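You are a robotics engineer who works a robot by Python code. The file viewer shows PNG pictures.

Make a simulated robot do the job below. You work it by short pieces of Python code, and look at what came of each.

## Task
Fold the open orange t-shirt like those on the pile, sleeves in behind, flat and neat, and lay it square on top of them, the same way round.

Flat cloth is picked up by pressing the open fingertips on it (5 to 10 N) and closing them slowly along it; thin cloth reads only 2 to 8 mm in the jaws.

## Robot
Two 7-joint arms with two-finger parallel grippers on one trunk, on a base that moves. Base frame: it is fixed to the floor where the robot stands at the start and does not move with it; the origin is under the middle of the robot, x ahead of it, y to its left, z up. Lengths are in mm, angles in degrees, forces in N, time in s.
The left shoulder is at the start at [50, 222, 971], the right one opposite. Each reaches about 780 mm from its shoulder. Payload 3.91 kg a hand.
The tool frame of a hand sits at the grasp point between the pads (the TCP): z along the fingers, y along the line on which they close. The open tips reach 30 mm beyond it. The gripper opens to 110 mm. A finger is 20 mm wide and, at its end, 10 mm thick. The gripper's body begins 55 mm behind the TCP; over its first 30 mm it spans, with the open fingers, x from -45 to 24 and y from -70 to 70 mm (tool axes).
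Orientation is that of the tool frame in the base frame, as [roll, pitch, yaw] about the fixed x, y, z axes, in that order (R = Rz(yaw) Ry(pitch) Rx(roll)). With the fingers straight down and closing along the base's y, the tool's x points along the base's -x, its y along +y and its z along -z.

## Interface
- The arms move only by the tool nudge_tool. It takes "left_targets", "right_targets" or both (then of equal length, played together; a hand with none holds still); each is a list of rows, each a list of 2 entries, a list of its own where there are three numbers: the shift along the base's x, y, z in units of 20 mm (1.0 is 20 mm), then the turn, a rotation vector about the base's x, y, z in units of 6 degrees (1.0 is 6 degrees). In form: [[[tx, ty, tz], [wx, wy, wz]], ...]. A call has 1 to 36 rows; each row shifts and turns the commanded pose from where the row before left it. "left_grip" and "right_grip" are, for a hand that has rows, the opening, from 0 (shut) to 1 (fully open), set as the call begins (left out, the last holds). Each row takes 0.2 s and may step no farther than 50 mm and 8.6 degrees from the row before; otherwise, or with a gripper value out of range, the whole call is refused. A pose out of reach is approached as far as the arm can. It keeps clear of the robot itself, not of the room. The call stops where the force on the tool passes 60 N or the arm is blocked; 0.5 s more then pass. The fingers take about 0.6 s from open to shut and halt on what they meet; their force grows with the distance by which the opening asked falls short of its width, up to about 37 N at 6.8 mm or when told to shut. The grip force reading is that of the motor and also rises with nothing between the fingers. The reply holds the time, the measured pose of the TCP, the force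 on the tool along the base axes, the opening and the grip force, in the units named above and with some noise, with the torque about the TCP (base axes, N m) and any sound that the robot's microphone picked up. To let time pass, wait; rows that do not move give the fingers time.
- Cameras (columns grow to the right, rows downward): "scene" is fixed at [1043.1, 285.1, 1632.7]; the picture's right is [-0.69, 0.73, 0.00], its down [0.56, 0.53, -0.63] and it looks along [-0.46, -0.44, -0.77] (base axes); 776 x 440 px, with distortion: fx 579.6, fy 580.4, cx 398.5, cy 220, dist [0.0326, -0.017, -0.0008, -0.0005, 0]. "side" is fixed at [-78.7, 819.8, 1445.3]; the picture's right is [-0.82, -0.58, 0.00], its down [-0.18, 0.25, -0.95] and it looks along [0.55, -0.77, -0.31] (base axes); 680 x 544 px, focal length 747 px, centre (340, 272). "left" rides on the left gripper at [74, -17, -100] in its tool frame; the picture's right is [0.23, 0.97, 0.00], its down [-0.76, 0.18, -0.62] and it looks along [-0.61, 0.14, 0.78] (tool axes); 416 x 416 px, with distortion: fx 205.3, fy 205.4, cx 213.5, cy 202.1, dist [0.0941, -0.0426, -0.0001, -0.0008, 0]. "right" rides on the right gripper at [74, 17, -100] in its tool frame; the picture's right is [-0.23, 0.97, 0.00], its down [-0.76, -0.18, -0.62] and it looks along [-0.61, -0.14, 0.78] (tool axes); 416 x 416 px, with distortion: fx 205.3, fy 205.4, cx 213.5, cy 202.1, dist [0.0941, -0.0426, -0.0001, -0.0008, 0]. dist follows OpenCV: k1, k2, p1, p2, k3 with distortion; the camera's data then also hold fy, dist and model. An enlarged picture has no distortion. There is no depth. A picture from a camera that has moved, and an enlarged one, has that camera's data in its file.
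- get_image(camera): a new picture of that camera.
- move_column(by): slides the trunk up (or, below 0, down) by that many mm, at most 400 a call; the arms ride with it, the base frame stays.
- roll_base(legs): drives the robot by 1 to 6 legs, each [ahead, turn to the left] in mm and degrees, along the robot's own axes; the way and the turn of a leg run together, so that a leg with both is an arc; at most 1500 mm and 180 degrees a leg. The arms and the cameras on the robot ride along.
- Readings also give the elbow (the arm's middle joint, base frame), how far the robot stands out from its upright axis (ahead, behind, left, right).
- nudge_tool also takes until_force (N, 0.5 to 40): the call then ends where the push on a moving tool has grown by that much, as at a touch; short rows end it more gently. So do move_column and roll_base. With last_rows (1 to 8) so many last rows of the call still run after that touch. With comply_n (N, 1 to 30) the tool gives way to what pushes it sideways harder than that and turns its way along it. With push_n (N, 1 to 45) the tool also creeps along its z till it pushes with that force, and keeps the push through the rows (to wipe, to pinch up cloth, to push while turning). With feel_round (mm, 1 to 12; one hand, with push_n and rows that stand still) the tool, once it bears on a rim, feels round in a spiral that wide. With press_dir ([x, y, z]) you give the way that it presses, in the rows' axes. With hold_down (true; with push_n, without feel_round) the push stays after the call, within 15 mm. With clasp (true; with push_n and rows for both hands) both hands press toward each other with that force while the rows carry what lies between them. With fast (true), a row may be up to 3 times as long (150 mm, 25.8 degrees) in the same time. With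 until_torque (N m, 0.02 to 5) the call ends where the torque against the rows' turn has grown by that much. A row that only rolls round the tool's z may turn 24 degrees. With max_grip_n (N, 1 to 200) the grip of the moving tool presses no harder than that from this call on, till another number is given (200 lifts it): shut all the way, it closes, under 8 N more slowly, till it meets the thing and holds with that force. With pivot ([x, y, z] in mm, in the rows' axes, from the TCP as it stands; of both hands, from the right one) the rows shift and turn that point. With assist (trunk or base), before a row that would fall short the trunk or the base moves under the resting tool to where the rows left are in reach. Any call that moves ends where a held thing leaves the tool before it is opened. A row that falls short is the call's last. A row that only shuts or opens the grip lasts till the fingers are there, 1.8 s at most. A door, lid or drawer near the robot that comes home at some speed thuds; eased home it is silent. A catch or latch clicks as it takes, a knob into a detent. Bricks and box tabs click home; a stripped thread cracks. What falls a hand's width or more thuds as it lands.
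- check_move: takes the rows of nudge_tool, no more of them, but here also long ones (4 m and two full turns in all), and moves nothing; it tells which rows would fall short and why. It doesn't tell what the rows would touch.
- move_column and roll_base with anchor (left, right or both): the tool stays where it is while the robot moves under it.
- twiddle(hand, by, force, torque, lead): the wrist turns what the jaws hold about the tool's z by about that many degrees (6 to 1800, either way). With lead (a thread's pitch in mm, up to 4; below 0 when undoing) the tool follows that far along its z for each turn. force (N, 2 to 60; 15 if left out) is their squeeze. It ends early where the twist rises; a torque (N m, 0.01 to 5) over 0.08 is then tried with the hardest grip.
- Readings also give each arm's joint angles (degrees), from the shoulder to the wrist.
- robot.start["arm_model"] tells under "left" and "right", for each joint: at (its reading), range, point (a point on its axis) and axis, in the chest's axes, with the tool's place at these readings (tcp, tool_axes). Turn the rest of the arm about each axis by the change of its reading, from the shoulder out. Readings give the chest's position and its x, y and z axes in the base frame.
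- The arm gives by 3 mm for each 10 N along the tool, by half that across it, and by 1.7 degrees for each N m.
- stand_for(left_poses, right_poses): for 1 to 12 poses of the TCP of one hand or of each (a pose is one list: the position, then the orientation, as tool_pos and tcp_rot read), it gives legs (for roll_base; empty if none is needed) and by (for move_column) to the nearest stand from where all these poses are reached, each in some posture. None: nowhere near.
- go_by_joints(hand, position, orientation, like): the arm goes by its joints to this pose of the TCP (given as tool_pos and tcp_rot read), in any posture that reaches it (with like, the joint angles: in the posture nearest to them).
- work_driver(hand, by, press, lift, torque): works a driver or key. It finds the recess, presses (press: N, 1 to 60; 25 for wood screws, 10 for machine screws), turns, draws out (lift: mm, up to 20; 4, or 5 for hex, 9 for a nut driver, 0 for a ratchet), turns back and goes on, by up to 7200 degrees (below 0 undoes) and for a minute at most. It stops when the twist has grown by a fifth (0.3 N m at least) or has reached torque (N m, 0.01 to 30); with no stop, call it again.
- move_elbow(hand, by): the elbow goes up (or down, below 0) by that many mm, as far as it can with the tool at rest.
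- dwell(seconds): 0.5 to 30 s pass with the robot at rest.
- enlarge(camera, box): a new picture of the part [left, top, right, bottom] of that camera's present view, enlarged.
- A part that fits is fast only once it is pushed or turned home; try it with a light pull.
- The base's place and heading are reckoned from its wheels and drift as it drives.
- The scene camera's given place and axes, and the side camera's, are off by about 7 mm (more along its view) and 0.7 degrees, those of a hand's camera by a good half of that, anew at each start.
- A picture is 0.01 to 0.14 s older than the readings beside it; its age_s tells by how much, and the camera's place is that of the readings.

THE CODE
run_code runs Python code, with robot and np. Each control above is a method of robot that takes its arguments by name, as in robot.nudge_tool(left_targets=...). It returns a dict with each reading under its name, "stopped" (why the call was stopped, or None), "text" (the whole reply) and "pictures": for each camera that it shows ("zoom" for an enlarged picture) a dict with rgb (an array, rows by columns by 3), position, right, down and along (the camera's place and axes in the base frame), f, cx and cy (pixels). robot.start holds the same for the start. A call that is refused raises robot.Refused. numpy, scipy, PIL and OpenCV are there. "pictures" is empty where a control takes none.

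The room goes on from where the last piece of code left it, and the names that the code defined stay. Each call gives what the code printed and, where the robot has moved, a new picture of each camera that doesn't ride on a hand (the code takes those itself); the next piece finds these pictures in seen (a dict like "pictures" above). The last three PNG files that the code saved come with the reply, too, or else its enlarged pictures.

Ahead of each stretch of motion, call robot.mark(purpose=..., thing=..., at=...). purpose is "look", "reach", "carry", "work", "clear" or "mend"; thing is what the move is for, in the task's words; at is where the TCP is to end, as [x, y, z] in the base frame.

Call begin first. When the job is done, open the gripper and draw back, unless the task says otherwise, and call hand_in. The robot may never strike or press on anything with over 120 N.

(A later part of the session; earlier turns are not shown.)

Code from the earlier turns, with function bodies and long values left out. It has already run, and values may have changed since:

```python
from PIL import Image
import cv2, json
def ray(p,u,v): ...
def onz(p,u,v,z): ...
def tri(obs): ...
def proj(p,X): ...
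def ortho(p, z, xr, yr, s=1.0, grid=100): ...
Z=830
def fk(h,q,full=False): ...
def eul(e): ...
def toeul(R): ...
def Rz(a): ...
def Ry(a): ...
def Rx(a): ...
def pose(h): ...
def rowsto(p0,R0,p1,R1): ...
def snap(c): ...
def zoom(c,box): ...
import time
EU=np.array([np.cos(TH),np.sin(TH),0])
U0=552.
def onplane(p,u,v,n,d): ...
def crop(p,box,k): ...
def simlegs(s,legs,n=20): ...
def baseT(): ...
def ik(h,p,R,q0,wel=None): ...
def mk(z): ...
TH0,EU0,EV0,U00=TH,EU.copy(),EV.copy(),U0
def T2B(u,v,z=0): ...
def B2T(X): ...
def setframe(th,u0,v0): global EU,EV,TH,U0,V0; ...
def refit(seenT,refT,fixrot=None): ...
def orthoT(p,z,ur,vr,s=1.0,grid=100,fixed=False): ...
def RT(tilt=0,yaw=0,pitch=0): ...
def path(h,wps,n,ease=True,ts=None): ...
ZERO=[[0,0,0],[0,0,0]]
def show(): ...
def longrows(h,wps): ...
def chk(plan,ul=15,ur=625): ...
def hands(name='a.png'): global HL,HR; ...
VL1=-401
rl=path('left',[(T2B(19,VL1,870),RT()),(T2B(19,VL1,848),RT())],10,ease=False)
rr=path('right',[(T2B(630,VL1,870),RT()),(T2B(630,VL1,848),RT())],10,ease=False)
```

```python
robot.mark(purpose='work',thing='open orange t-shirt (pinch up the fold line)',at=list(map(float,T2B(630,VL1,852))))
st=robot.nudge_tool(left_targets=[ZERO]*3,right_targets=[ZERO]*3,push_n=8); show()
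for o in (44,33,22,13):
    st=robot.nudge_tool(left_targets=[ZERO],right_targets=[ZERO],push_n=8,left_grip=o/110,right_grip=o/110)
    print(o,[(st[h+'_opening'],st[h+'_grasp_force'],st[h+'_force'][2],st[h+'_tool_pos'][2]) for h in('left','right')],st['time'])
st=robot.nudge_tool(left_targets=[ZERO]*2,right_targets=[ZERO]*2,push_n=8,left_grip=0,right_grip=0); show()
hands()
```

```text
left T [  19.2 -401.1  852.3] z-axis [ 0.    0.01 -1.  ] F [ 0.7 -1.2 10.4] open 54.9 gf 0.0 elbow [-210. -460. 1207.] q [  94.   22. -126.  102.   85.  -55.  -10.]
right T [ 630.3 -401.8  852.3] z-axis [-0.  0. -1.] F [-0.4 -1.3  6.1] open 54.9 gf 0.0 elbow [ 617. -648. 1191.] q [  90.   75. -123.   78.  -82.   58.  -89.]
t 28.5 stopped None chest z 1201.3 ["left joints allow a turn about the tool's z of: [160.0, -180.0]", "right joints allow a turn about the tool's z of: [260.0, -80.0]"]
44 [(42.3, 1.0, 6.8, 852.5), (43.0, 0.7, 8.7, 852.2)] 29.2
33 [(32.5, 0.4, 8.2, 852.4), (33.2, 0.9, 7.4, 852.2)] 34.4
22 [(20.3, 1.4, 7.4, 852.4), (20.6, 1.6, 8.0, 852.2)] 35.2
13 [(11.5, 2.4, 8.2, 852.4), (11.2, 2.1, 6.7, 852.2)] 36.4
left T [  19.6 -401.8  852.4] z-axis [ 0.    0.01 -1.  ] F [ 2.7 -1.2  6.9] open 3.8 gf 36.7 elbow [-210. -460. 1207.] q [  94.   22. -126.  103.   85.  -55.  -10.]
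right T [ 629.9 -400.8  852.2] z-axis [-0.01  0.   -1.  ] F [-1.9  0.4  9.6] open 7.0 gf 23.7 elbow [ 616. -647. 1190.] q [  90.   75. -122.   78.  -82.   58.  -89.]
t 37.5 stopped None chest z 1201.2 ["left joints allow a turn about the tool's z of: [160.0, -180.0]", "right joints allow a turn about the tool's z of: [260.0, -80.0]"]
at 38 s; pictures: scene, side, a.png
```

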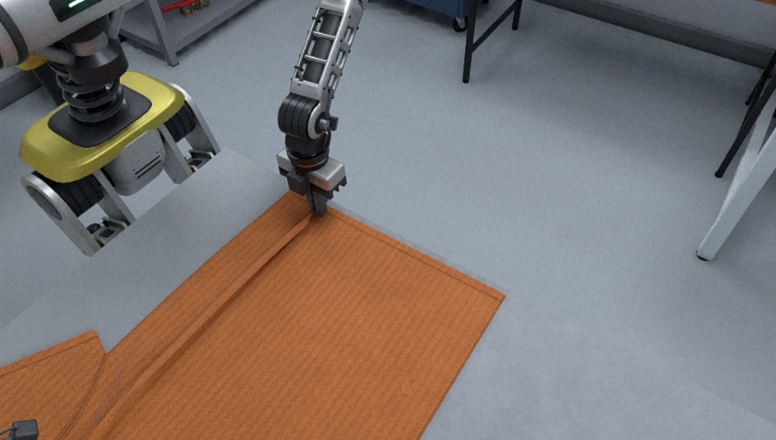

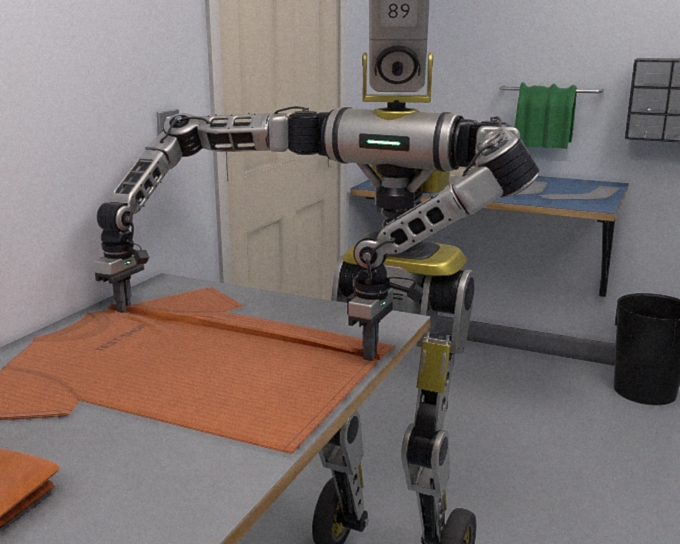

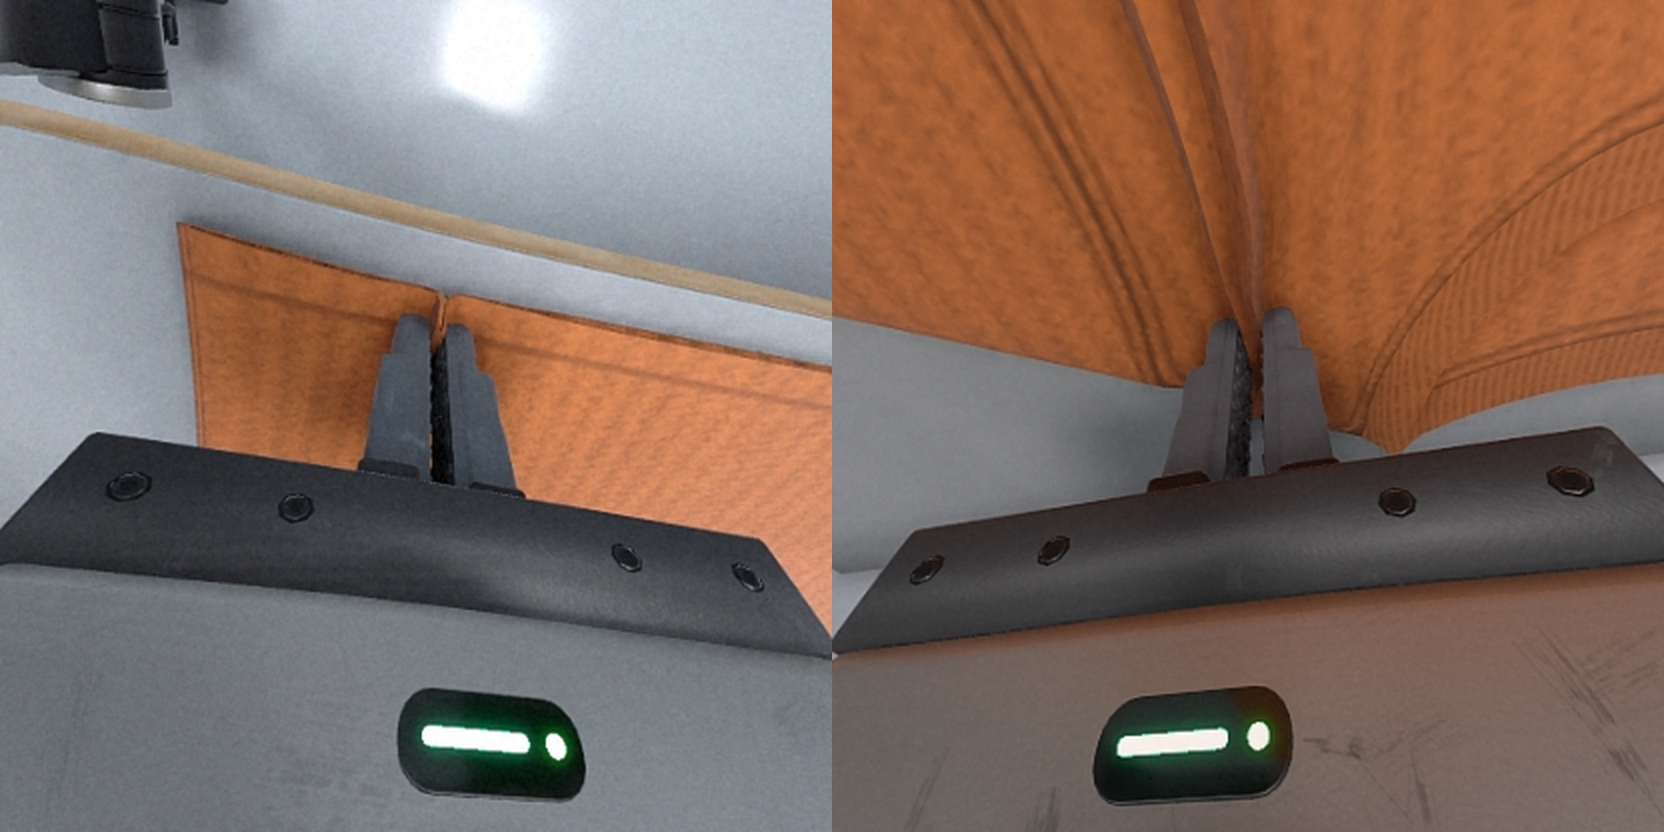

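```python
z=zoom('left',[185,125,255,195]); Image.fromarray(z['rgb']).resize((832,832),Image.LANCZOS).save('a.png')
z=zoom('right',[150,110,260,220]); Image.fromarray(z['rgb']).resize((832,832),Image.LANCZOS).save('b.png')
z=zoom('side',[60,270,420,400]); Image.fromarray(z['rgb']).resize((1020,816),Image.LANCZOS).save('c.png')
r=robot.get_image(camera='left'); print(r['text'])
```

```text
taken
at 38 s; pictures: a.png, b.png, c.png
```

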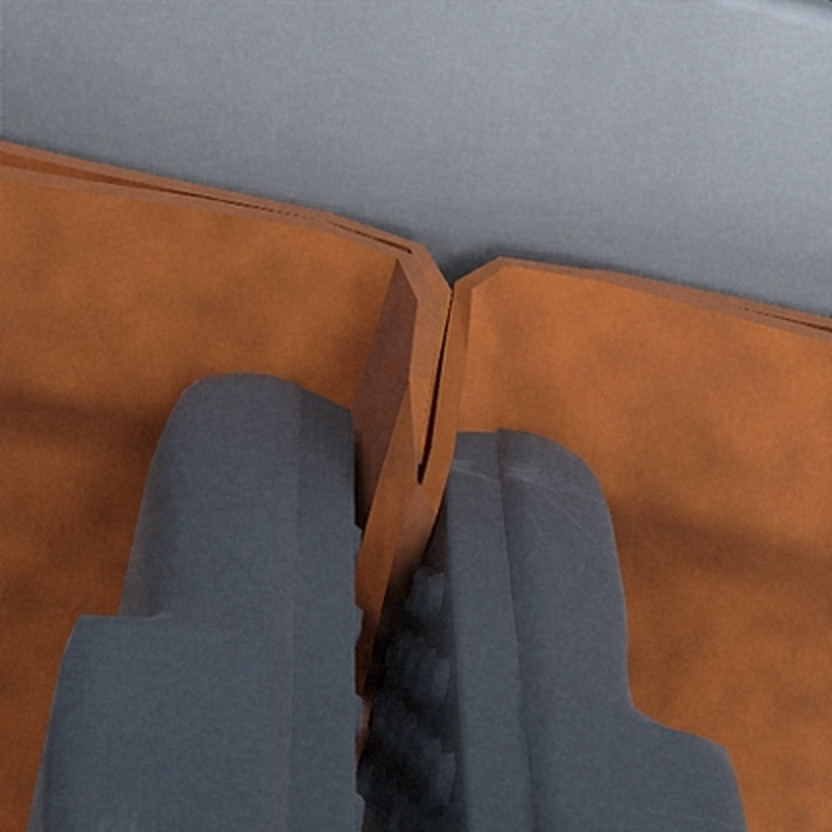

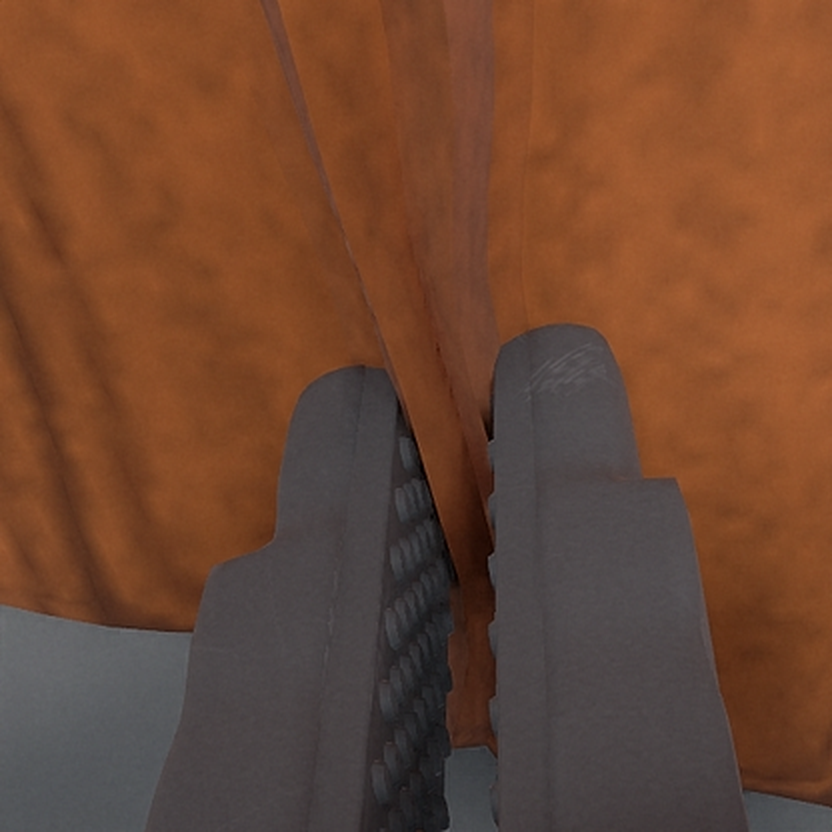

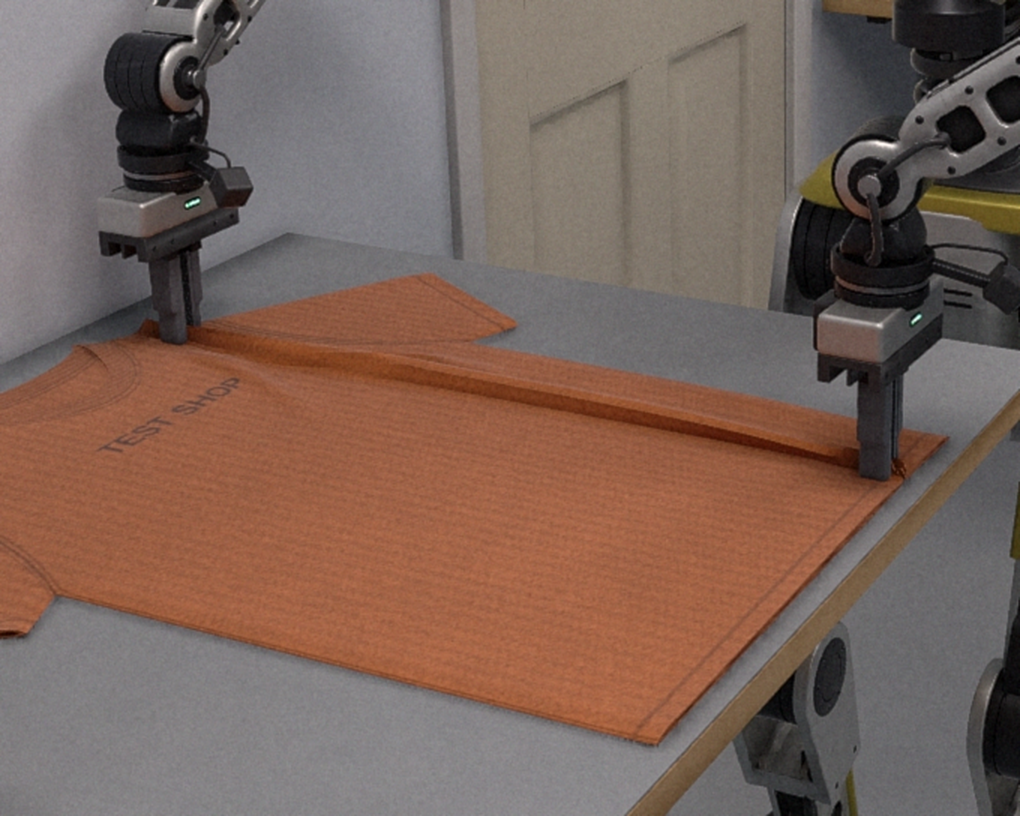

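```python
robot.mark(purpose='work',thing='open orange t-shirt (lift by the fold line)',at=list(map(float,T2B(632,-420,1380))))
UL,UR=16,632
def both(plan,n,ease=True,ts=None,ul=None,ur=None,**kw):
    global st
    ul=UL if ul is None else ul; ur=UR if ur is None else ur
    rl=path('left',[(T2B(ul,v,z),RT(t)) for v,z,t in plan],n,ease,ts); rr=path('right',[(T2B(ur,v,z),RT(t)) for v,z,t in plan],n,ease,ts)
    c=robot.check_move(left_targets=rl,right_targets=rr)['text']
    if 'every row' not in c: print(c); return False
    st=robot.nudge_tool(left_targets=rl,right_targets=rr,**kw); show(); return True
both([(-398,930,0),(-390,1120,12)],14)
hands()
z=zoom('side',[0,130,460,500]); Image.fromarray(z['rgb']).resize((1020,816),Image.LANCZOS).save('c.png')
```

```text
left T [  15.6 -389.2 1117.6] z-axis [ 0.    0.2  -0.98] F [ 2.4 -2.   0. ] open 3.5 gf 37.5 elbow [-255. -523. 1345.] q [ 125.   32. -109.  114.  106.  -77.  -13.]
right T [ 631.6 -391.2 1115.4] z-axis [ 0.    0.2  -0.98] F [-2.4  0.3 -0.6] open 6.6 gf 22.9 elbow [ 629. -706. 1214.] q [115.  87. -97.  90. -89.  96. -86.]
t 40.8 stopped None chest z 1200.9 ["left joints allow a turn about the tool's z of: [160.0, -210.0]", "right joints allow a turn about the tool's z of: [250.0, -80.0]"]
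at 42 s; pictures: scene, side, a.png, c.png
```

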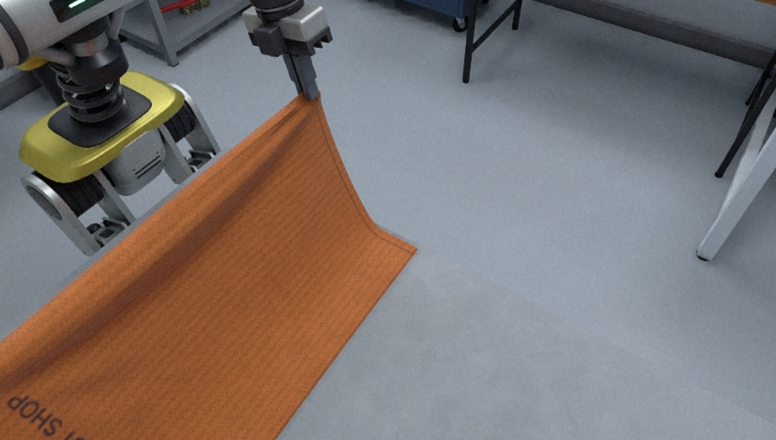

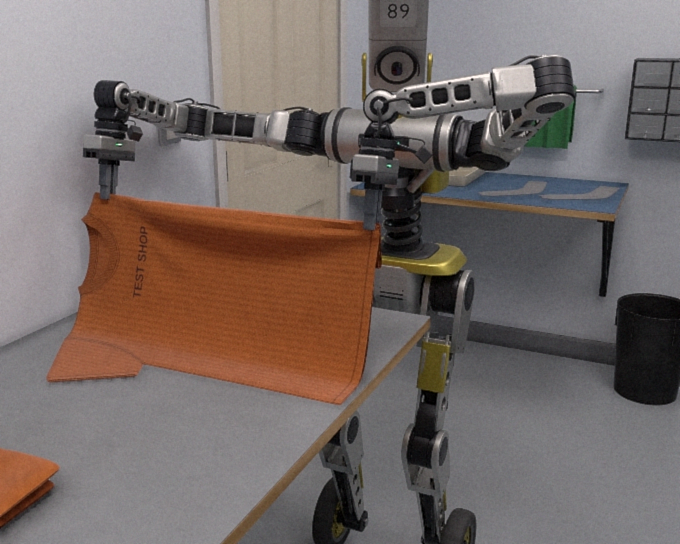

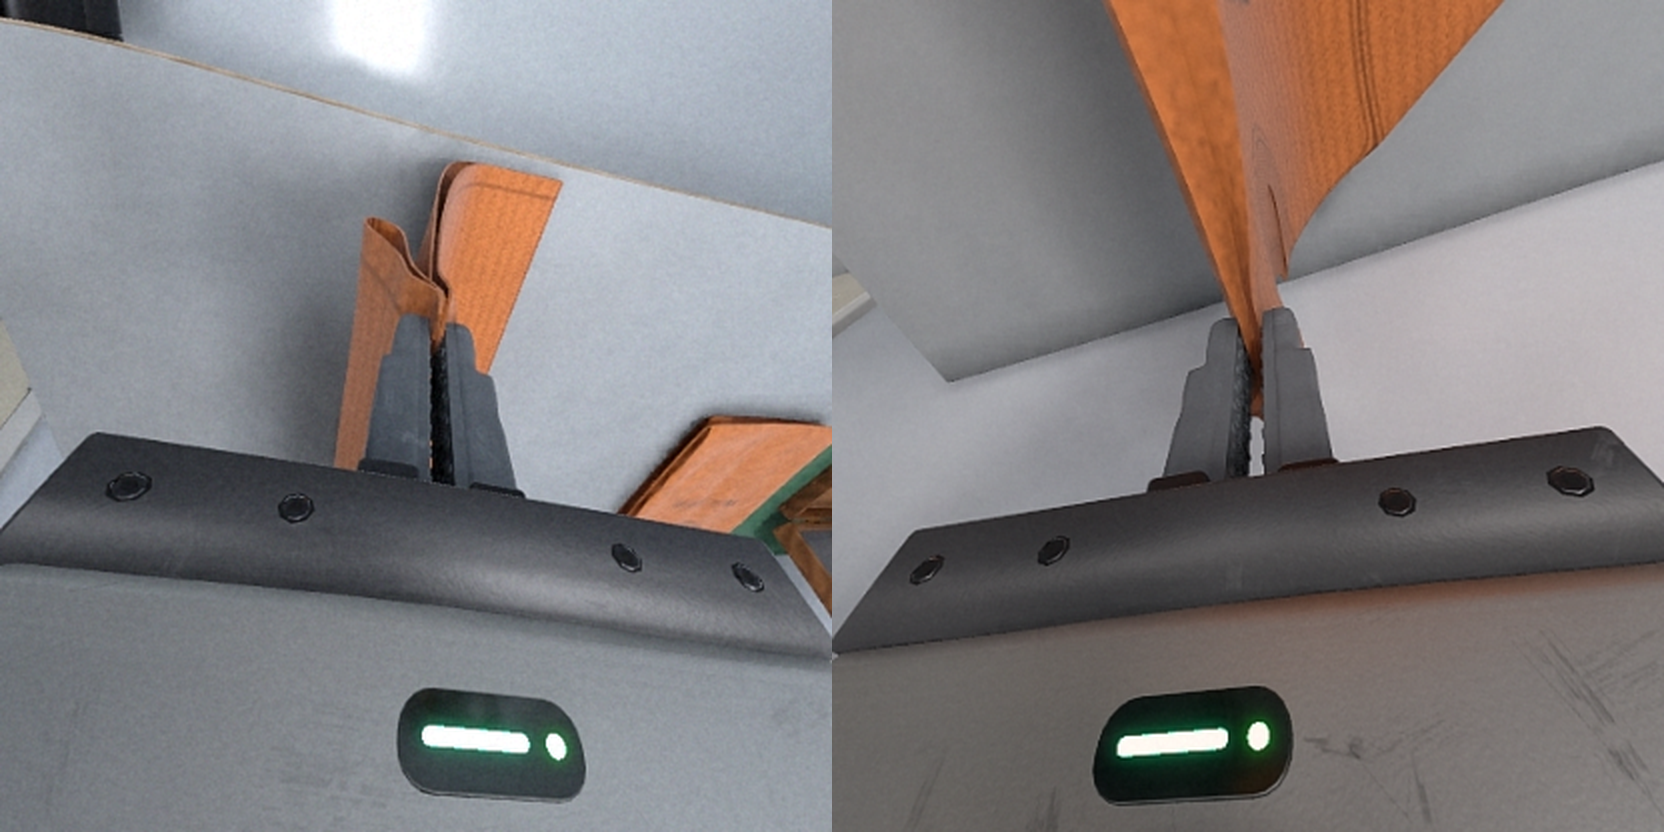

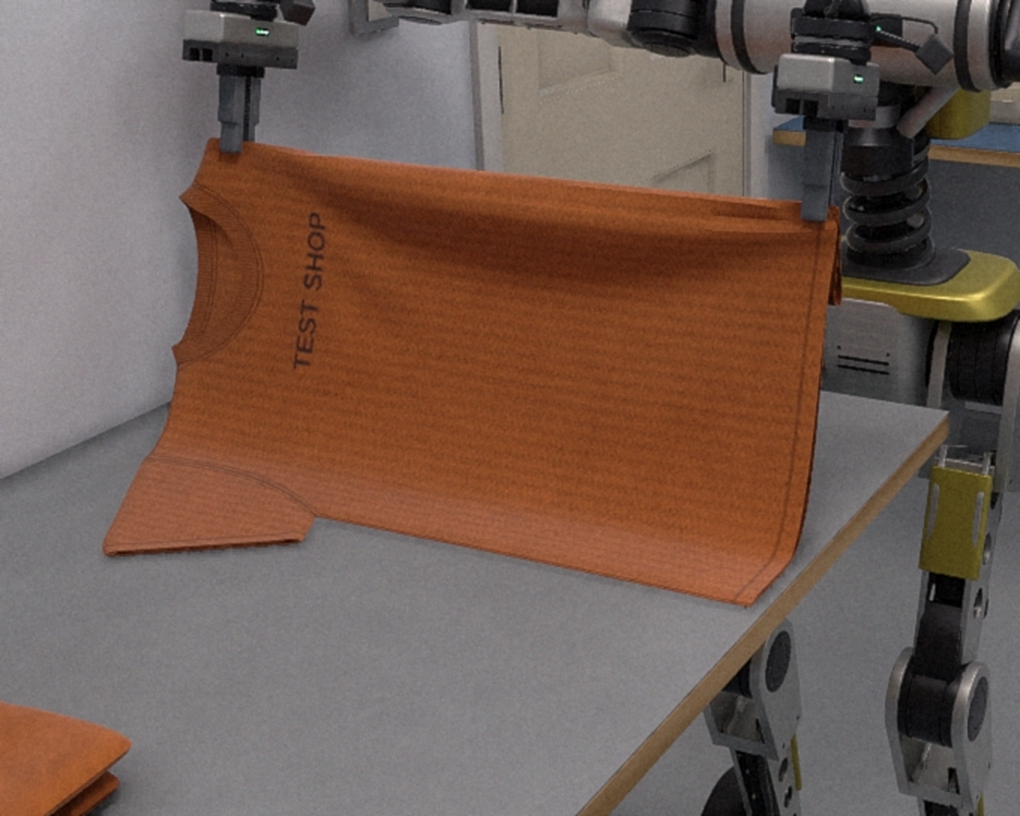

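```python
UL,UR=13,632
both([(-405,1250,24),(-435,1375,35)],13)
st=robot.dwell(seconds=0.6)
hands()
z=zoom('side',[0,0,460,460]); Image.fromarray(z['rgb']).resize((1020,816),Image.LANCZOS).save('c.png')
```

```text
left T [  12.6 -435.7 1374.7] z-axis [-0.    0.57 -0.82] F [ 1.7 -0.8  0.2] open 3.5 gf 37.1 elbow [-249. -617. 1434.] q [152.  31. -94. 101. 115. -96. -20.]
right T [ 632.5 -435.3 1375.5] z-axis [-0.    0.57 -0.82] F [-2.2 -1.5 -1.3] open 6.3 gf 22.1 elbow [ 616. -689. 1282.] q [147.  75. -87.  75. -91. 115. -90.]
t 44.6 stopped None chest z 1200.4 ["left joints allow a turn about the tool's z of: [150.0, -200.0]", "right joints allow a turn about the tool's z of: [260.0, -80.0]"]
at 46 s; pictures: scene, side, a.png, c.png
```

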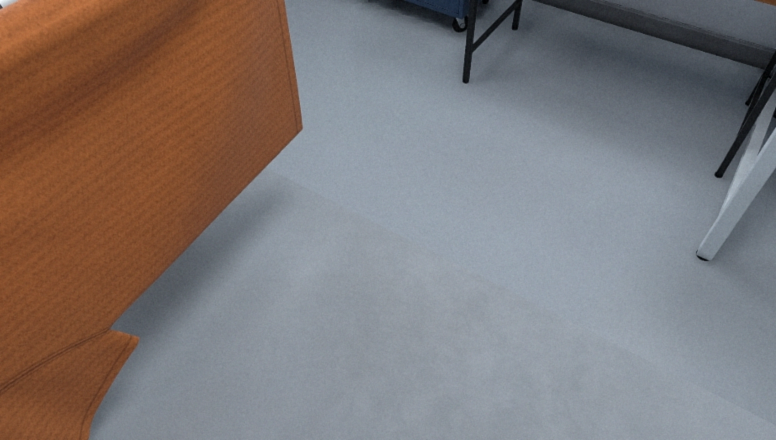

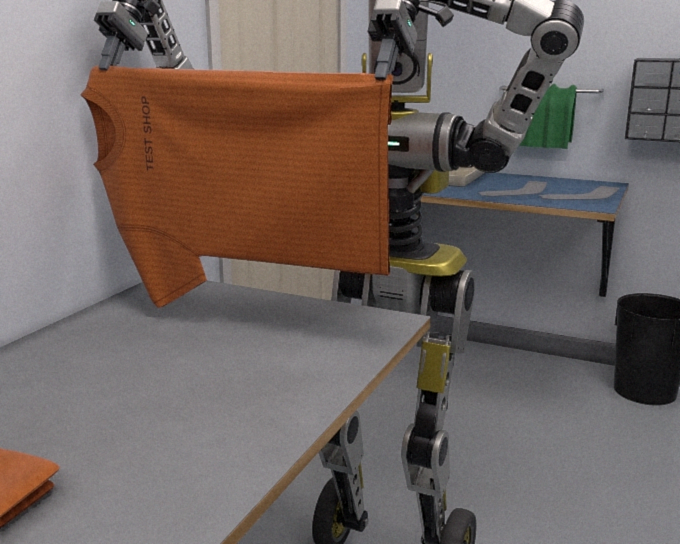

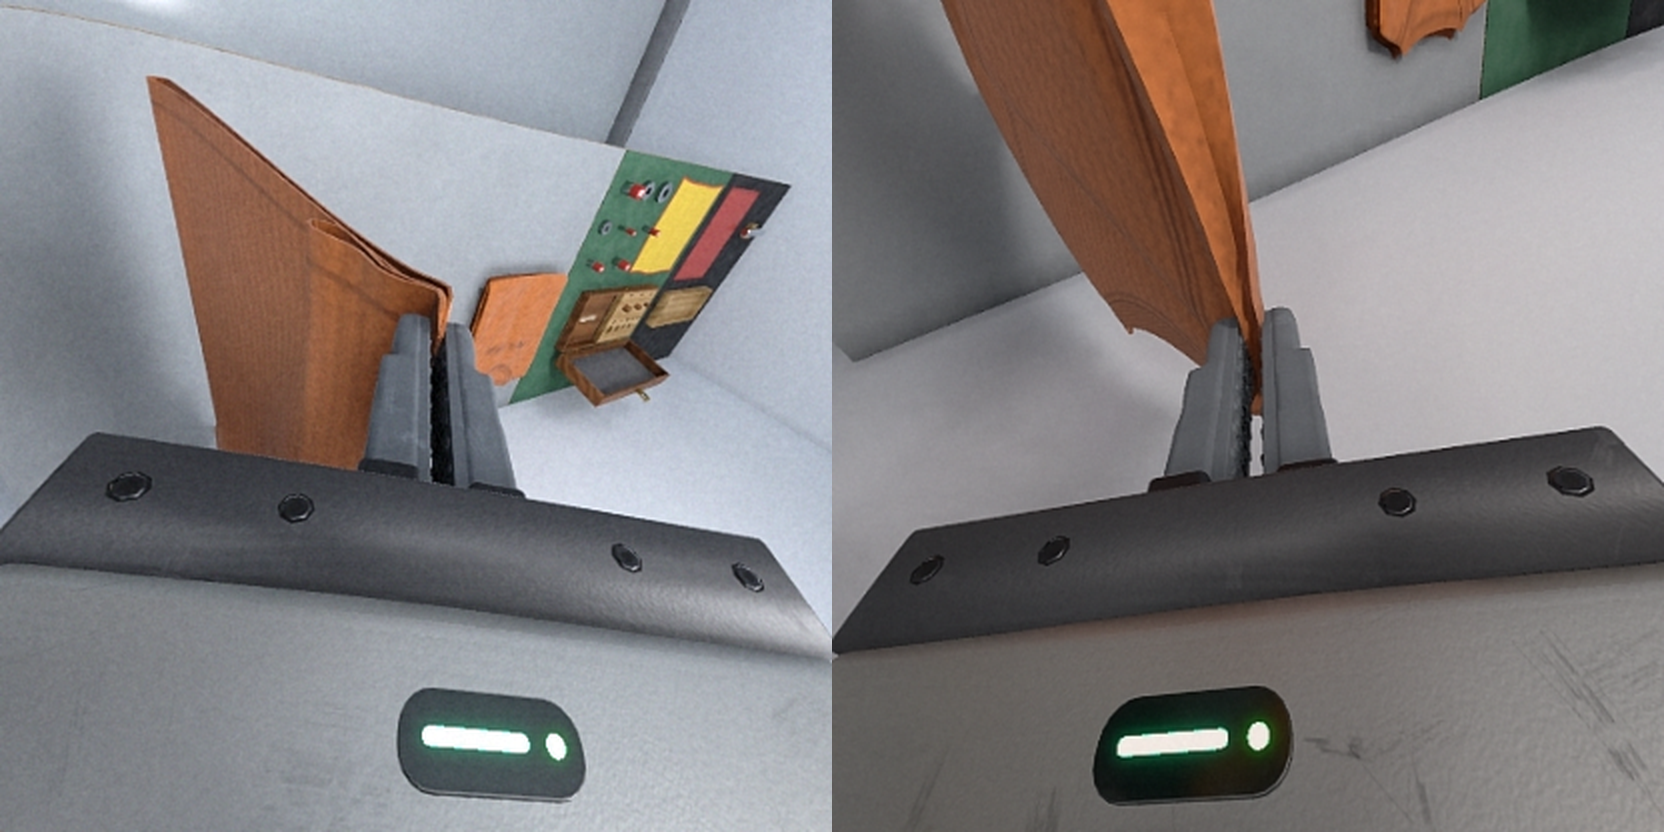

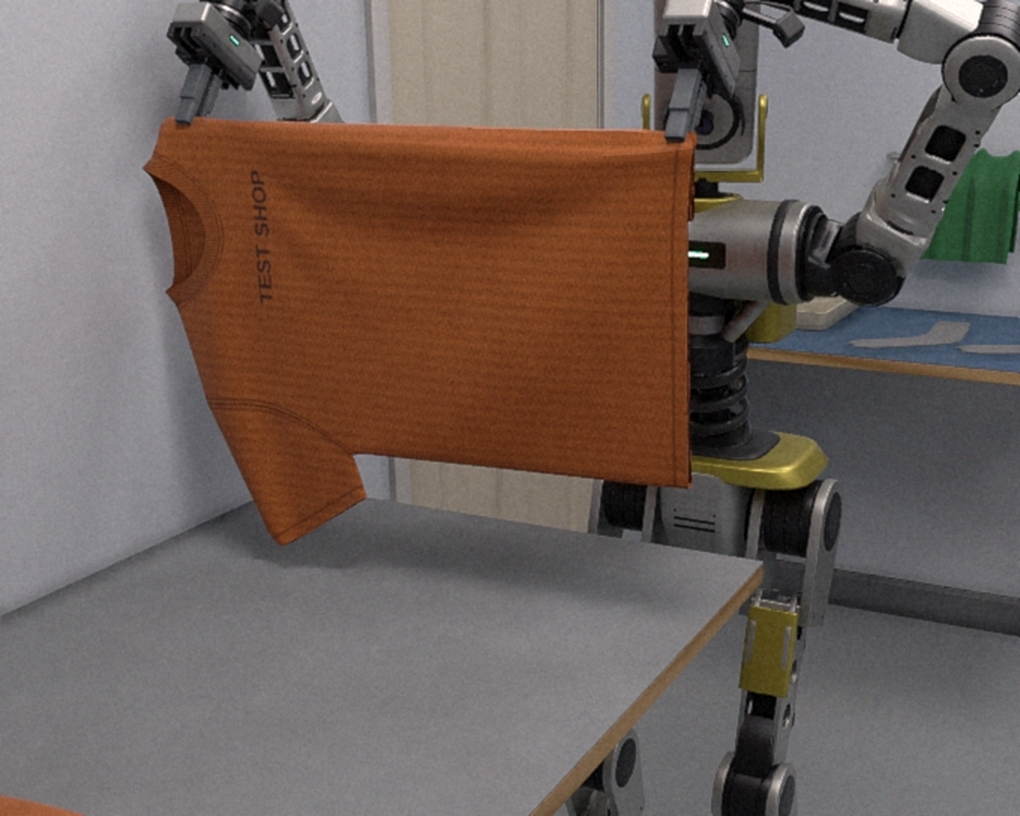

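```python
def F2T(X): X=np.asarray(X,float); return np.array([X@EU0-U00,X@EV0,X[2]])
sc2,sd2=snap('scene'),snap('side')
for nm,a,b in [('hem corner',(302,129),(389,274)),('armpit',(110,330),(199,257)),('sleeve low',(138,337),(207,281))]:
    X,e=tri([(sc2,*a),(sd2,*b)]); print(nm,F2T(X).round(),e)
print('sleeve tip at v=-425',F2T(onplane(sd2,159,307,EV0,-425)).round())
print('hem corner, left cam',B2T(onplane(HL,75,38,EU,U0+2)).round())
zl=zoom('left',[228,128,298,198]); zr=zoom('right',[258,0,338,60])
Image.fromarray(np.hstack([orthoT(zl,852,(200,700),(80,520),0.7,50),orthoT(zr,852,(200,700),(80,520),0.7,50)])).save('a.png')
Image.fromarray(np.hstack([zl['rgb'],zr['rgb']])).resize((1664,832),Image.LANCZOS).save('b.png')
PILE_L,PILE_R=zl,zr
```

```text
hem corner [   3. -440.  995.] [5.8, 5.8]
armpit [ 418. -413.  985.] [5.1, 5.1]
sleeve low [ 398. -409.  936.] [4.1, 4.1]
sleeve tip at v=-425 [ 538. -425.  853.]
hem corner, left cam [   2. -427.  933.]
at 46 s; pictures: a.png, b.png
```

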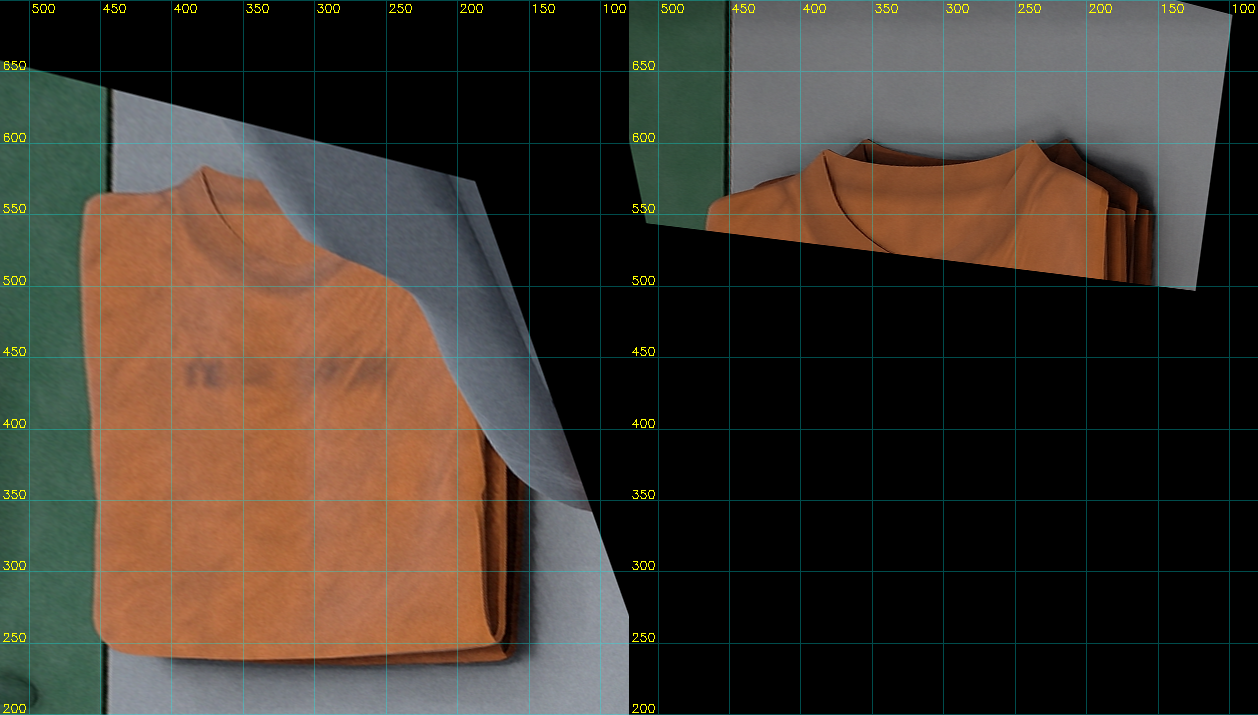

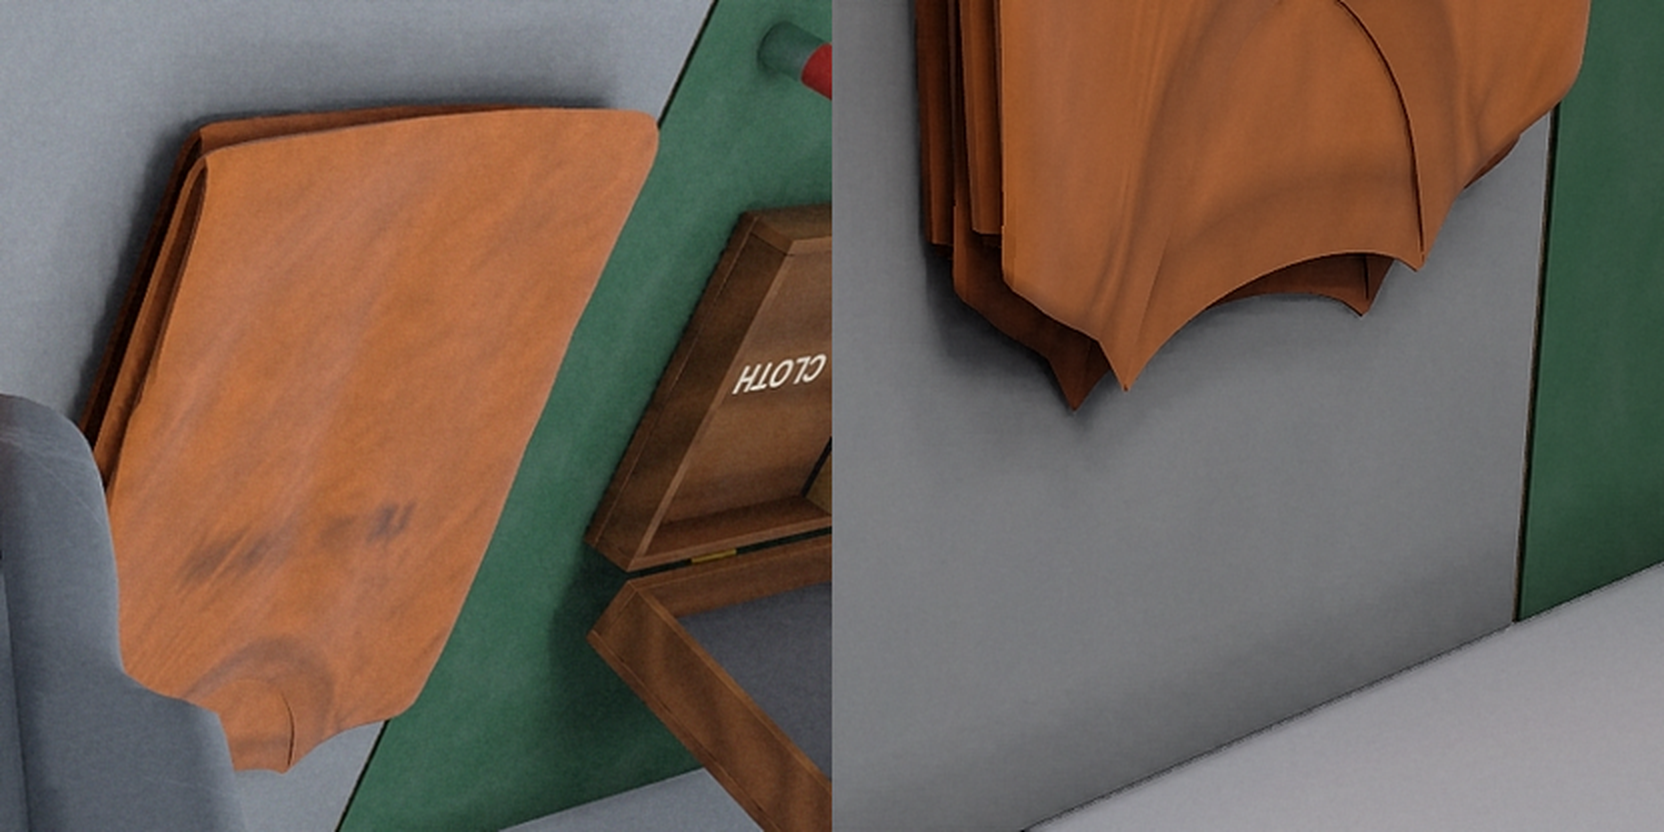

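```python
ZT=822
print('mid-lift hem corner',F2T(onz(sc2,417,250,828)).round(), 'bend',F2T(onz(sc2,374,226,835)).round())
from scipy.optimize import minimize
from scipy.linalg import solve_banded
import scipy.sparse as sp, scipy.sparse.linalg as spl
def sim2d(L,Lb,mu,wps,ds=6.,step=3.,rec=None):
    # quasi-static hanging strip, clamped at tip; wps: (v,z above table,tilt)
    n=int(round(L/ds)); ds=L/n; B=Lb**3
    W=np.array(wps,float)
    X=np.stack([np.full(n+1,W[0,0]),W[0,1]-ds*np.arange(n+1)],1)
    anch=X[:,0].copy(); out=[]
    D1=sp.diags([-1,1],[0,1],shape=(n,n+1)).tocsr(); D2=sp.diags([1,-2,1],[0,1,2],shape=(n-1,n+1)).toarray()
    KB=np.kron(D2.T@D2*B/ds**3,np.eye(2)); ks=3000.;kc=30.;kf=8.
    for a,b in zip(W[:-1],W[1:]):
        m=max(1,int(np.hypot(*(b-a)[:2])/step))
        for k in range(1,m+1):
            w=a+(b-a)*k/m; t=np.radians(w[2])
            dlt=w[:2]-X[0]; X[:8]+=dlt*np.linspace(1,.9,8)[:,None]
            X[0]=w[:2];X[1]=w[:2]+ds*np.array([np.sin(t),-np.cos(t)])
            for it in range(25):
                e=np.diff(X,axis=0);l=np.linalg.norm(e,axis=1);u=e/l[:,None]
                G=(KB@X.ravel()).reshape(-1,2); G[:,1]+=ds
                f=ks*(l-ds); G[1:]+=f[:,None]*u; G[:-1]-=f[:,None]*u
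                H=KB.copy()
                for i in range(n):
                    h=ks*np.outer(u[i],u[i])+max(f[i],0)/l[i]*(np.eye(2)-np.outer(u[i],u[i]))
                    H[2*i:2*i+2,2*i:2*i+2]+=h;H[2*i+2:2*i+4,2*i+2:2*i+4]+=h;H[2*i:2*i+2,2*i+2:2*i+4]-=h;H[2*i+2:2*i+4,2*i:2*i+2]-=h
                pen=np.maximum(0,-X[:,1]);N=kc*pen;G[:,1]-=N
                ft=kf*(X[:,0]-anch);lim=mu*N;sl=np.abs(ft)>lim
                G[:,0]+=np.clip(ft,-lim,lim)
                dg=np.zeros((n+1,2))+0.02;dg[:,1]+=kc*(X[:,1]<0.05);dg[:,0]+=np.where(sl,lim/(np.abs(X[:,0]-anch)+1e-6),kf)*(N>0)
                H+=np.diag(dg.ravel())
                d=-np.linalg.solve(H[4:,4:],G.ravel()[4:]); mx=np.abs(d).max()
                X[2:]+=d.reshape(-1,2)*min(1,2/mx)
                if mx<0.02:break
            N=kc*np.maximum(0,-X[:,1]);anch=X[:,0]-np.clip(X[:,0]-anch,-mu*N/kf,mu*N/kf)
        out.append(X.copy())
    return out
t0=time.time()
for Lb in(15,25,35):
    o=sim2d(362,Lb,0.5,[(0,370,0),(-3,350,0),(0,264,10)]) ; print(Lb,o[-1][-1].round(),time.time()-t0)
```

```text
mid-lift hem corner [   9. -209.  828.] bend [  10. -298.  835.]
15 [ 1. -0.] 0.37775301933288574
25 [ 3. -0.] 0.6154682636260986
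35 [ 4. -0.] 0.8172600269317627
at 46 s; pictures: none, as the robot has not moved
```

```python
def draw2d(res,name):
    im=np.full((430*len(res)//1,900,3),255,np.uint8)
    for j,(lab,o) in enumerate(res):
        y0=430*j+410
        cv2.line(im,(0,y0),(900,y0),(0,0,0),1);cv2.putText(im,lab,(5,y0-380),0,0.6,(0,0,0),1)
        for v in range(-550,-100,50): cv2.putText(im,str(v),(int(v+700)-15,y0+15),0,0.35,(0,0,0),1)
        for k,X in enumerate(o):
            pts=np.stack([X[:,0]+700,y0-X[:,1]],1).astype(np.int32)
            cv2.polylines(im,[pts],False,[(255,0,0),(0,150,0),(0,0,255),(200,0,200),(0,160,160),(120,120,0),(0,0,0)][k%7],1)
    Image.fromarray(im).save(name)
res=[]
for Lb in(15,25,35):
    wps=[(-320,370,35),(-300,350,35),(-195,255,35),(-195,232,35),(-260,170,40),(-340,95,40),(-410,30,45),(-440,8,50)]
    o=sim2d(362,Lb,0.5,wps); res.append((str(Lb),o))
    for X in o[-3:]:
        i=X[:,0].argmax(); print(Lb,'edge',X[-1].round(),'fold v',X[i].round(),'flap len',round((len(X)-1-i)*6.03))
draw2d(res,'a.png')
```

```text
15 edge [-312.   -0.] fold v [-182.    5.] flap len 133
15 edge [-312.   -0.] fold v [-188.    5.] flap len 127
15 edge [-312.   -0.] fold v [-199.    4.] flap len 115
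25 edge [-311.   -0.] fold v [-185.   11.] flap len 133
25 edge [-311.   -0.] fold v [-192.   12.] flap len 127
25 edge [-310.   -0.] fold v [-203.   11.] flap len 115
35 edge [-309.   -0.] fold v [-184.   14.] flap len 133
35 edge [-309.   -0.] fold v [-194.   12.] flap len 121
35 edge [-309.   -0.] fold v [-206.   12.] flap len 109
at 46 s; pictures: a.png
```

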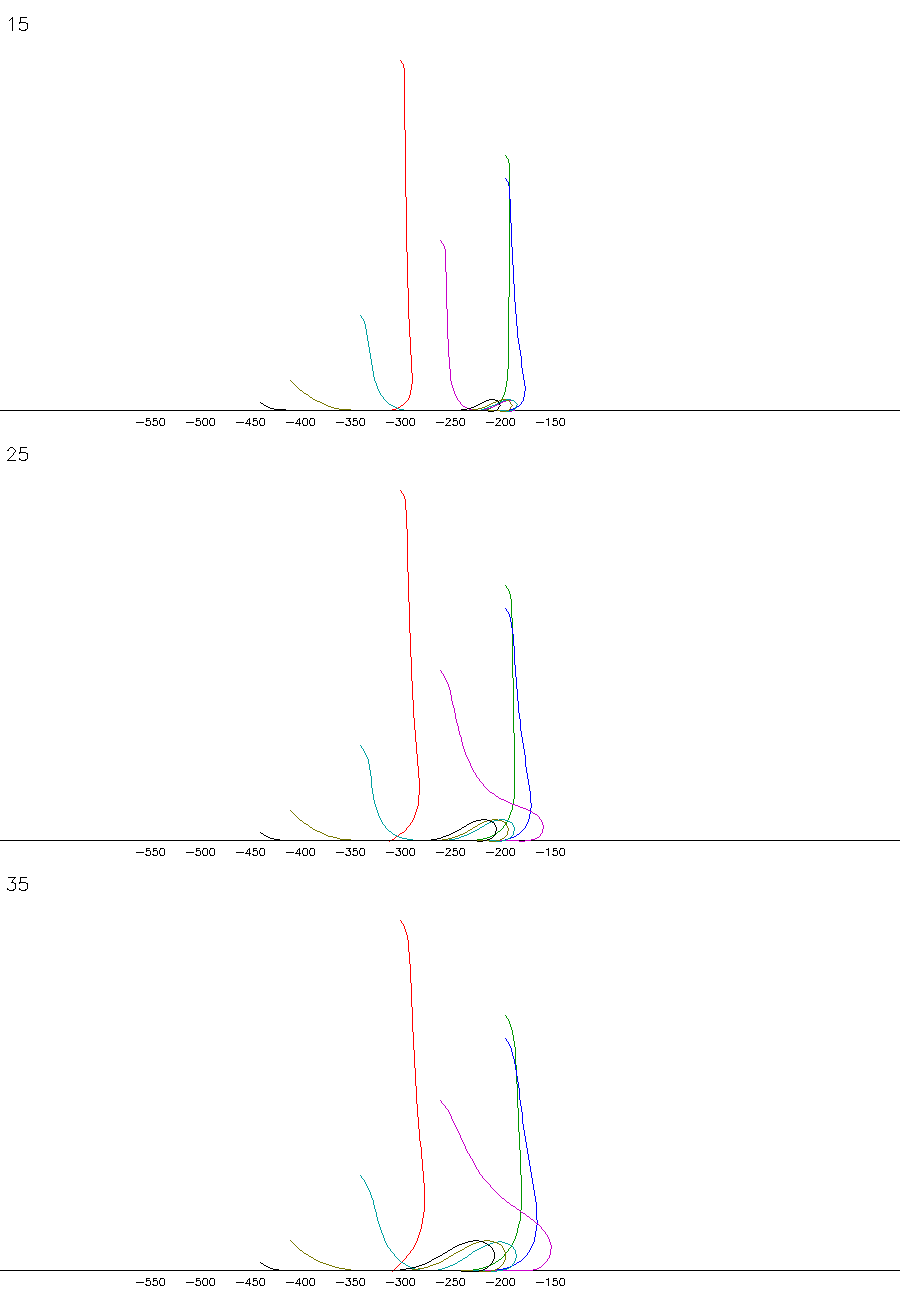

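```python
def tp(v,h,t): return (v-30*np.sin(np.radians(t)), ZT+h+30*np.cos(np.radians(t)), t)
robot.mark(purpose='work',thing='open orange t-shirt (fold the far side under)',at=list(map(float,T2B(632,-185,1100))))
both([tp(-400,504,36),tp(-272,370,40),tp(-162,256,42)],22)
hands()
z=zoom('side',[0,120,400,480]); Image.fromarray(z['rgb']).resize((1020,816),Image.LANCZOS).save('c.png')
```

```text
left T [  12.2 -182.2 1100.2] z-axis [ 0.    0.67 -0.74] F [2.7 0.1 0.5] open 3.5 gf 37.1 elbow [-212. -480. 1303.] q [ 113.   23. -116.   87.   71.  -57.  -16.]
right T [ 630.9 -181.9 1100.5] z-axis [ 0.    0.67 -0.74] F [-2.2  0.6  0.9] open 6.3 gf 21.2 elbow [ 592. -595. 1230.] q [ 103.   64. -103.   61.  -82.   50.  -94.]
t 50.9 stopped None chest z 1200.9 ["left joints allow a turn about the tool's z of: [160.0, -250.0]", "right joints allow a turn about the tool's z of: [270.0, -70.0]"]
at 52 s; pictures: scene, side, a.png, c.png
```

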